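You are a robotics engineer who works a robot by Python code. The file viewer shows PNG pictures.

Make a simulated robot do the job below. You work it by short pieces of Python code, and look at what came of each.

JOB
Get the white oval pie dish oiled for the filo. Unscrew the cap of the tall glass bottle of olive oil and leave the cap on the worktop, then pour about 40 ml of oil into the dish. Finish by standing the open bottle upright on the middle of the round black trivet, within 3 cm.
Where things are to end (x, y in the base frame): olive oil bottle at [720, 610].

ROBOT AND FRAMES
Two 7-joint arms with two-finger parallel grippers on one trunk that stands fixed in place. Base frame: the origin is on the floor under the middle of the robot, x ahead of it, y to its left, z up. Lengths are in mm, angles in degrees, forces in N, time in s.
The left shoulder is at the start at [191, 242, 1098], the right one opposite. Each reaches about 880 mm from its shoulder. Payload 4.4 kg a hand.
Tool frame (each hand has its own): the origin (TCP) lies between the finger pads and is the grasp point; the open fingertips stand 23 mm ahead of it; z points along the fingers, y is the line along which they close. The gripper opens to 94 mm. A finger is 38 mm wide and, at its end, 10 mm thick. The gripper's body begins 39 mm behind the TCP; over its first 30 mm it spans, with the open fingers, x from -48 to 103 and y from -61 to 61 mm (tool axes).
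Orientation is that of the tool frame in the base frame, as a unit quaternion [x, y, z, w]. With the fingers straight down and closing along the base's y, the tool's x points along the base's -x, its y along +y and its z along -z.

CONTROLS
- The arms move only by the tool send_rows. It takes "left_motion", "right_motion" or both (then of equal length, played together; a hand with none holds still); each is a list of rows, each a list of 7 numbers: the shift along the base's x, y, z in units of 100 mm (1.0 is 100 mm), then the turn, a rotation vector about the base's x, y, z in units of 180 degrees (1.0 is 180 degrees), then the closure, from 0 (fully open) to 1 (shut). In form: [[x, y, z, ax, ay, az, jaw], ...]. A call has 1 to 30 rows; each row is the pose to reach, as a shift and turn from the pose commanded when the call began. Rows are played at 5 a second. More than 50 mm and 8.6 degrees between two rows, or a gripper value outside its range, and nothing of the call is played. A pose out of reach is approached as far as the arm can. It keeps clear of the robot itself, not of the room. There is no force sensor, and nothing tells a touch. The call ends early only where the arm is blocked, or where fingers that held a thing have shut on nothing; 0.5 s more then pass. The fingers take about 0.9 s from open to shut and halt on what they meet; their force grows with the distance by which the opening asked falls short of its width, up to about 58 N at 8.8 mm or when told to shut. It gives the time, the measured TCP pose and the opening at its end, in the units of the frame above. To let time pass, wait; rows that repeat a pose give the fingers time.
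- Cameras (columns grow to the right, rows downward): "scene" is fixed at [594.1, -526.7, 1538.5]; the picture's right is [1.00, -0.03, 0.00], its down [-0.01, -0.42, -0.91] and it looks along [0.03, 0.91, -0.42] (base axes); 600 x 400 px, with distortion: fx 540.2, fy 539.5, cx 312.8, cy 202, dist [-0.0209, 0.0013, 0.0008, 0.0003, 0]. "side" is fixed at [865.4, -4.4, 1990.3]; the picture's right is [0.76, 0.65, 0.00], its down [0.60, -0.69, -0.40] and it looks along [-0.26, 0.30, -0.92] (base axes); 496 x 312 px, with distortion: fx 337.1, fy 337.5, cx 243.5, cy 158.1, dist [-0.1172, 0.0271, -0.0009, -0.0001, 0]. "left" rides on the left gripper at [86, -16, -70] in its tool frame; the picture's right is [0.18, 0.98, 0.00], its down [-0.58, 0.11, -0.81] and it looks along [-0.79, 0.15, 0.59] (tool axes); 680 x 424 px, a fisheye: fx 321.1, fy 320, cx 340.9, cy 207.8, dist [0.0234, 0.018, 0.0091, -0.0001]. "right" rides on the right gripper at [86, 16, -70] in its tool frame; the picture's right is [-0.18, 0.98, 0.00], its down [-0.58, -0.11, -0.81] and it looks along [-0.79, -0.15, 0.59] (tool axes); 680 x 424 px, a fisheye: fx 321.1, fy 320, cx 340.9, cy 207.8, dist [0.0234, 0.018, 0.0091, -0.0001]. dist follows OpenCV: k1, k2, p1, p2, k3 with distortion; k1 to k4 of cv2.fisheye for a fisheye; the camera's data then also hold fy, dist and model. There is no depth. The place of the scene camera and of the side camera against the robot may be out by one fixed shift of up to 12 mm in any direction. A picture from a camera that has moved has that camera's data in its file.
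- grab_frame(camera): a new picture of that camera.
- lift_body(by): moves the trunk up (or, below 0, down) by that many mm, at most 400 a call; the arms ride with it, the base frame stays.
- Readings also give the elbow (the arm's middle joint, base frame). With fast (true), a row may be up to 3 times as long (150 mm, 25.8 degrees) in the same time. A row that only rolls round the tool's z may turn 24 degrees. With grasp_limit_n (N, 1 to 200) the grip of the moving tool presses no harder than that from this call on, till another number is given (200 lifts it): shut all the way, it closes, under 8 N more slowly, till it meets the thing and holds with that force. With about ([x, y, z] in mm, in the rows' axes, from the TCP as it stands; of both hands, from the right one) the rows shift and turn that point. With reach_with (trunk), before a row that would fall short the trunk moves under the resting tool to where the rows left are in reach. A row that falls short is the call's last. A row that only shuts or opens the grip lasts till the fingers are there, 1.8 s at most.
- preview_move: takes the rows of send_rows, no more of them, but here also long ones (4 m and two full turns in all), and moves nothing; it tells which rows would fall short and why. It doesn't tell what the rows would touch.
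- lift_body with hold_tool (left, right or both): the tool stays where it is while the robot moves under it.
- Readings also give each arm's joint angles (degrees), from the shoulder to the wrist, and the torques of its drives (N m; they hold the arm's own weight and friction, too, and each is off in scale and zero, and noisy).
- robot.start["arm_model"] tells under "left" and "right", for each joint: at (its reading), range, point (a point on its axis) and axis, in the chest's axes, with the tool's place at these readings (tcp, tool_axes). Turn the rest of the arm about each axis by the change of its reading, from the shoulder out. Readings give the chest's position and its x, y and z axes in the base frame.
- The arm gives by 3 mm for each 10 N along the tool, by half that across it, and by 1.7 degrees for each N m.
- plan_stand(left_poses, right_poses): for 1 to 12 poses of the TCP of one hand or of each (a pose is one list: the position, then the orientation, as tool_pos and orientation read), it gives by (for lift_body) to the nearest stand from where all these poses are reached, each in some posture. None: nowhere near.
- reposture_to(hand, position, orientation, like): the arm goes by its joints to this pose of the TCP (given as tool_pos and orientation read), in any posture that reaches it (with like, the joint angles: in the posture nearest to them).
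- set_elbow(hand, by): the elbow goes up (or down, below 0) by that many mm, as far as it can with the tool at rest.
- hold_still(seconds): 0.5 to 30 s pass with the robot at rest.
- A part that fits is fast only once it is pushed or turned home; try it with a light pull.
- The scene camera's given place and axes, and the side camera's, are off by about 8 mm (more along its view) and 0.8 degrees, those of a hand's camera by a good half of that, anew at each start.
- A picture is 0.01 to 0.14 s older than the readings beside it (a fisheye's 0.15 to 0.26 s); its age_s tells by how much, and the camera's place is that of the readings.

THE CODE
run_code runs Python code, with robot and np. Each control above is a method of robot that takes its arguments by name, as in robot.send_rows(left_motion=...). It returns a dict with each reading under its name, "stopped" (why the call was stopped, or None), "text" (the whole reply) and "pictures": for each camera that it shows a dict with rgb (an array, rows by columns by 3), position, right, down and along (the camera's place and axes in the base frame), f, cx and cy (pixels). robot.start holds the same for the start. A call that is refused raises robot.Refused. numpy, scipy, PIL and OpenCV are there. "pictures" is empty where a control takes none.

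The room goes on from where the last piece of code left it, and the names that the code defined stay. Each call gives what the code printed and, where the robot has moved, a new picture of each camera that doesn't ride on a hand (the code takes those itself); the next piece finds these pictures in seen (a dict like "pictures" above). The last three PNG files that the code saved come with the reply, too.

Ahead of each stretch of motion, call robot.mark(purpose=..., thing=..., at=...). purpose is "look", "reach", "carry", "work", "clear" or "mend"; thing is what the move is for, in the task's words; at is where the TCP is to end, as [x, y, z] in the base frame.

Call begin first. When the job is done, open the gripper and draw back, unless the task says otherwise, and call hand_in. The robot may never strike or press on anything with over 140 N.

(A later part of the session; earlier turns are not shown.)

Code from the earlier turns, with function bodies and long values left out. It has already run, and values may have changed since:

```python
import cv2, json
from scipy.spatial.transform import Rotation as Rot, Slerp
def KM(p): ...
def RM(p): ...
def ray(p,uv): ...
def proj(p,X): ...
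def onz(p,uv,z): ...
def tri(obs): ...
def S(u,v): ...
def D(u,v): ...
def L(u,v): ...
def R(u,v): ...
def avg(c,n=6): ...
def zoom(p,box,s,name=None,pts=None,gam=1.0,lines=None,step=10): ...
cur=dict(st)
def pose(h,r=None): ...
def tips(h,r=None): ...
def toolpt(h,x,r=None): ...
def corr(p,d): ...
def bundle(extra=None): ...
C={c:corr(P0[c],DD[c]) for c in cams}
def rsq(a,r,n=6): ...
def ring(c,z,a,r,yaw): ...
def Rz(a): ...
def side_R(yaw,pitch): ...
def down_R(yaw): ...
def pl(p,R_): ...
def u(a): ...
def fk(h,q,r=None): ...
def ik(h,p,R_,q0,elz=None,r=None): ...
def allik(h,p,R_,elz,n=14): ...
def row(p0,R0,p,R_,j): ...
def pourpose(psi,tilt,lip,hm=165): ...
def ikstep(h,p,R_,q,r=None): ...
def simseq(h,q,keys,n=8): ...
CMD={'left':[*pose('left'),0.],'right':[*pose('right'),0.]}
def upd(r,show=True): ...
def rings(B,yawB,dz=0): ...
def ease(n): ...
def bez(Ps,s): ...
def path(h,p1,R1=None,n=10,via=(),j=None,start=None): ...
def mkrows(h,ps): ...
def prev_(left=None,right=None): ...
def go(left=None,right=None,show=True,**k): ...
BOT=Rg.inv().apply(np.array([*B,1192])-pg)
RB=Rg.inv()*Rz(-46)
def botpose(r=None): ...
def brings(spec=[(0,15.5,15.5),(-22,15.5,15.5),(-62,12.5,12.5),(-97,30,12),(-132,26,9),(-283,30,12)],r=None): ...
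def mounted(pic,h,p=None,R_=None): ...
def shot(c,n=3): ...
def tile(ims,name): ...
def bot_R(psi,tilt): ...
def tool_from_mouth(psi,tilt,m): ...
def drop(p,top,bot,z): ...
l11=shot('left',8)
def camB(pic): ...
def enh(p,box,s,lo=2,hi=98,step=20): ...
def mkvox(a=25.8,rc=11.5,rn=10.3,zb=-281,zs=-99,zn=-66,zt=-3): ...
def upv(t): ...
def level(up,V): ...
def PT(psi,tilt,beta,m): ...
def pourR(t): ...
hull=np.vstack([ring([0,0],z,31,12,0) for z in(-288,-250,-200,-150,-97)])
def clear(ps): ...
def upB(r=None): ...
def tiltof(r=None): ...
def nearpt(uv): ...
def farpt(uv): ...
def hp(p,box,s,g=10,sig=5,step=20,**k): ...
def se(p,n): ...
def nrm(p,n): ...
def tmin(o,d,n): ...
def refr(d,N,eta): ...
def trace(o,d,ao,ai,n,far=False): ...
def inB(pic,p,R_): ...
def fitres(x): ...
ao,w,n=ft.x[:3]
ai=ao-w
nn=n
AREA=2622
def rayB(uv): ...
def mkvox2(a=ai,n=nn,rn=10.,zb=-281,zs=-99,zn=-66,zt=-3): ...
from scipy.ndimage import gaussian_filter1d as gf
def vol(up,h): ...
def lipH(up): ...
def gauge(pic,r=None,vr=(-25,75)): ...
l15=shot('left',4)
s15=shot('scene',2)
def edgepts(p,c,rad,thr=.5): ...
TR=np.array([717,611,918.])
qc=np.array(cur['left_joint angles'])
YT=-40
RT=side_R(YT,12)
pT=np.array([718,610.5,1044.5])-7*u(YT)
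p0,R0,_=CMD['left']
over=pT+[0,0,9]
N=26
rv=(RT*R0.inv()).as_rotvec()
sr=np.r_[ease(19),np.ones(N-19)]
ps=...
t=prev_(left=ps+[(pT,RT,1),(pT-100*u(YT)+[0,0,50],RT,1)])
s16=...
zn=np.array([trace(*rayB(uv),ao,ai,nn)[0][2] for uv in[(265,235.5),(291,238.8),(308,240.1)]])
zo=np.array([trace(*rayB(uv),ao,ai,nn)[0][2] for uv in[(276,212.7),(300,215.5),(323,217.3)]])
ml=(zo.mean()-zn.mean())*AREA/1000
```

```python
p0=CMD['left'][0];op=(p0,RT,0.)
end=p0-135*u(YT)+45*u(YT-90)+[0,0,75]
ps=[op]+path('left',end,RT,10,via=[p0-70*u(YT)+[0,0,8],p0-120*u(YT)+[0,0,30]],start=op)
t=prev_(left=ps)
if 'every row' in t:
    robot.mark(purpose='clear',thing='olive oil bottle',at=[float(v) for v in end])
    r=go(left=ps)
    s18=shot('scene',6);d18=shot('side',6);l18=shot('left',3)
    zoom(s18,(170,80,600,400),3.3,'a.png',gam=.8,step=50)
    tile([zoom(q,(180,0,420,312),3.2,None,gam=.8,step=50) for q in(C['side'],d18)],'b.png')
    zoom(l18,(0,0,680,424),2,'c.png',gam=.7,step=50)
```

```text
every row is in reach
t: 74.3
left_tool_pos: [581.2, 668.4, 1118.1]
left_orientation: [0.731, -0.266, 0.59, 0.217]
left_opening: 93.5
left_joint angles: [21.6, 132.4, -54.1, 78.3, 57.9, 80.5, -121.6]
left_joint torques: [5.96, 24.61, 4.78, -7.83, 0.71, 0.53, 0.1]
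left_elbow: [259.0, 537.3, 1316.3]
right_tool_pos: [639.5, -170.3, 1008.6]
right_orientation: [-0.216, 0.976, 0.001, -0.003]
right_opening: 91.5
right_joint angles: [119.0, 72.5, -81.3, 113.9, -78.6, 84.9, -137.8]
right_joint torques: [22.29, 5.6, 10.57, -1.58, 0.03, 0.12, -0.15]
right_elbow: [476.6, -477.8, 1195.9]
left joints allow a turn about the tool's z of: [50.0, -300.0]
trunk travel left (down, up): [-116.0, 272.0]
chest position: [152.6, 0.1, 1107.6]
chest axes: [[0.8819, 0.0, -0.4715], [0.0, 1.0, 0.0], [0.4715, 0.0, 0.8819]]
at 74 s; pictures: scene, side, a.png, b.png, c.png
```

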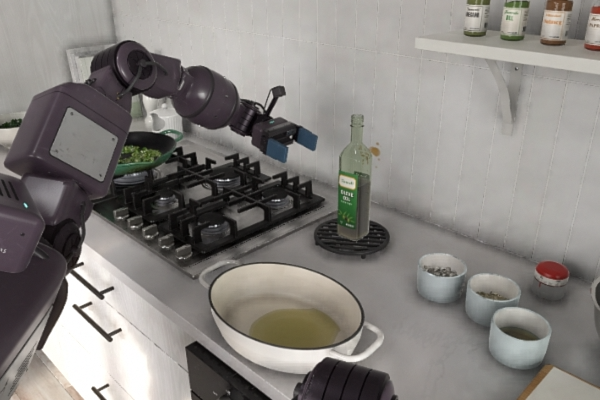

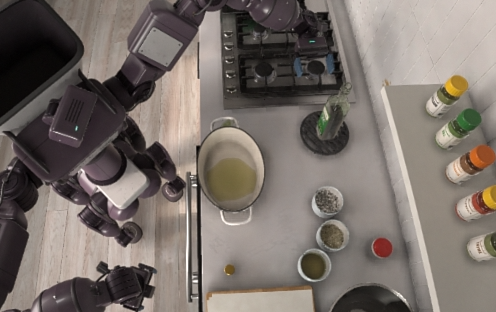

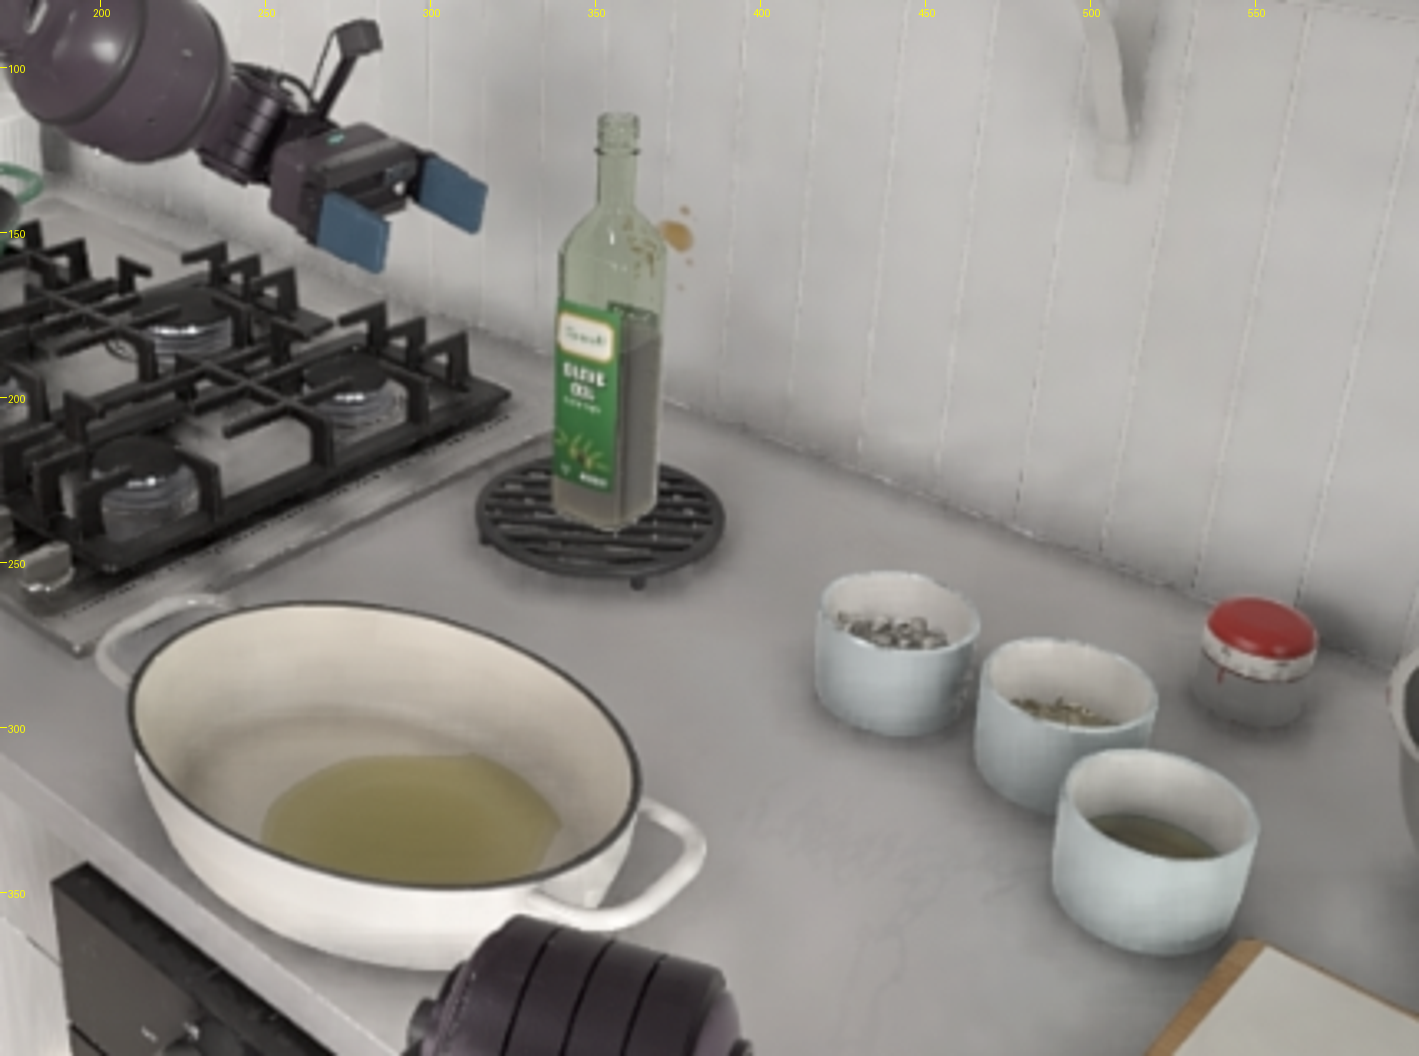

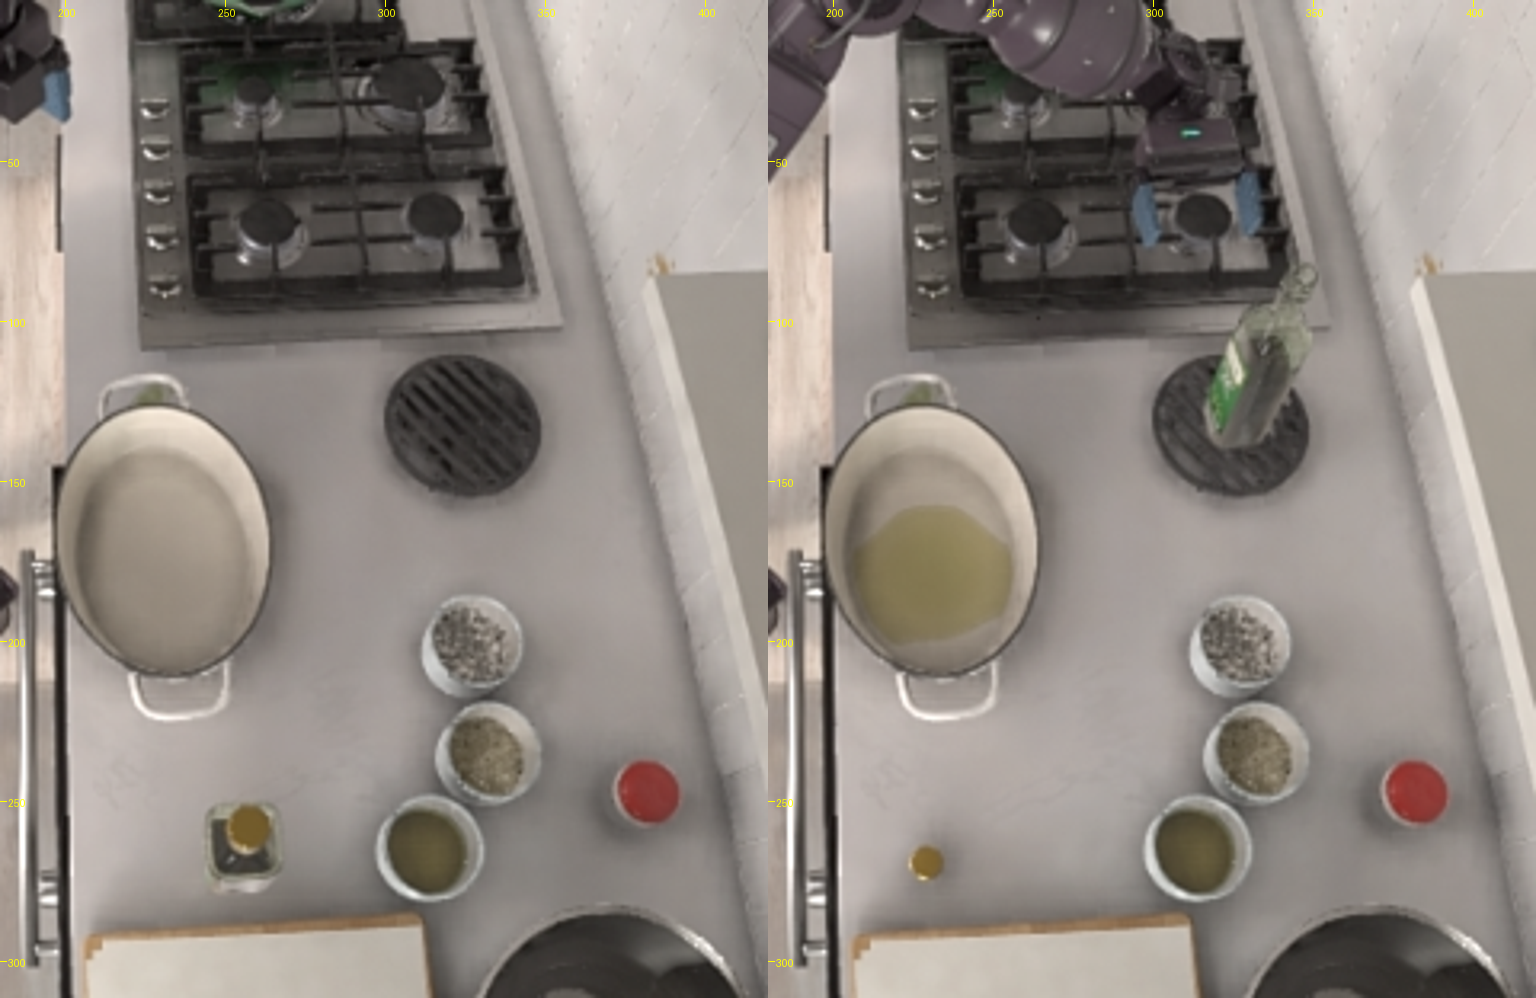

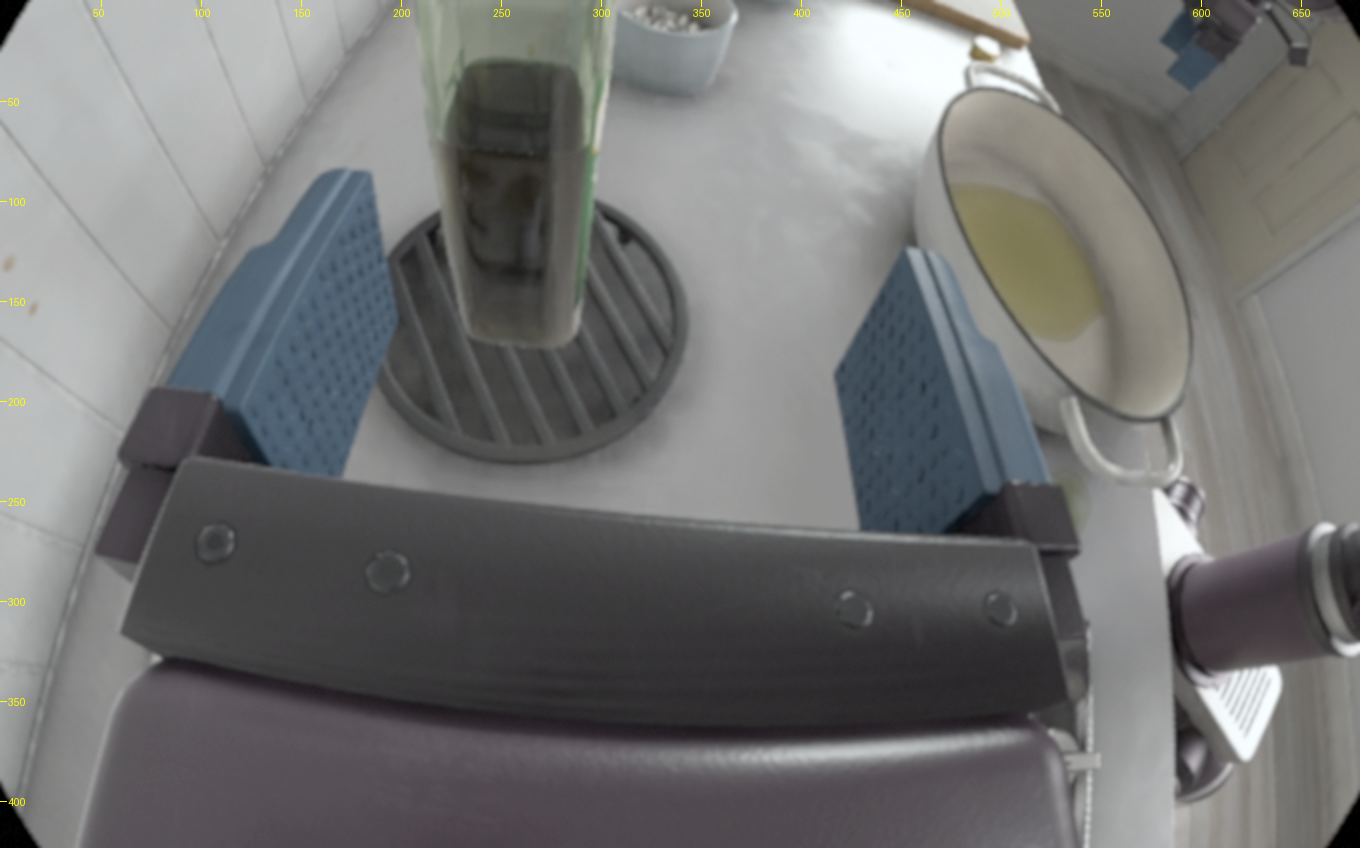

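Request:
hand_in()

```text
Handed in.
```

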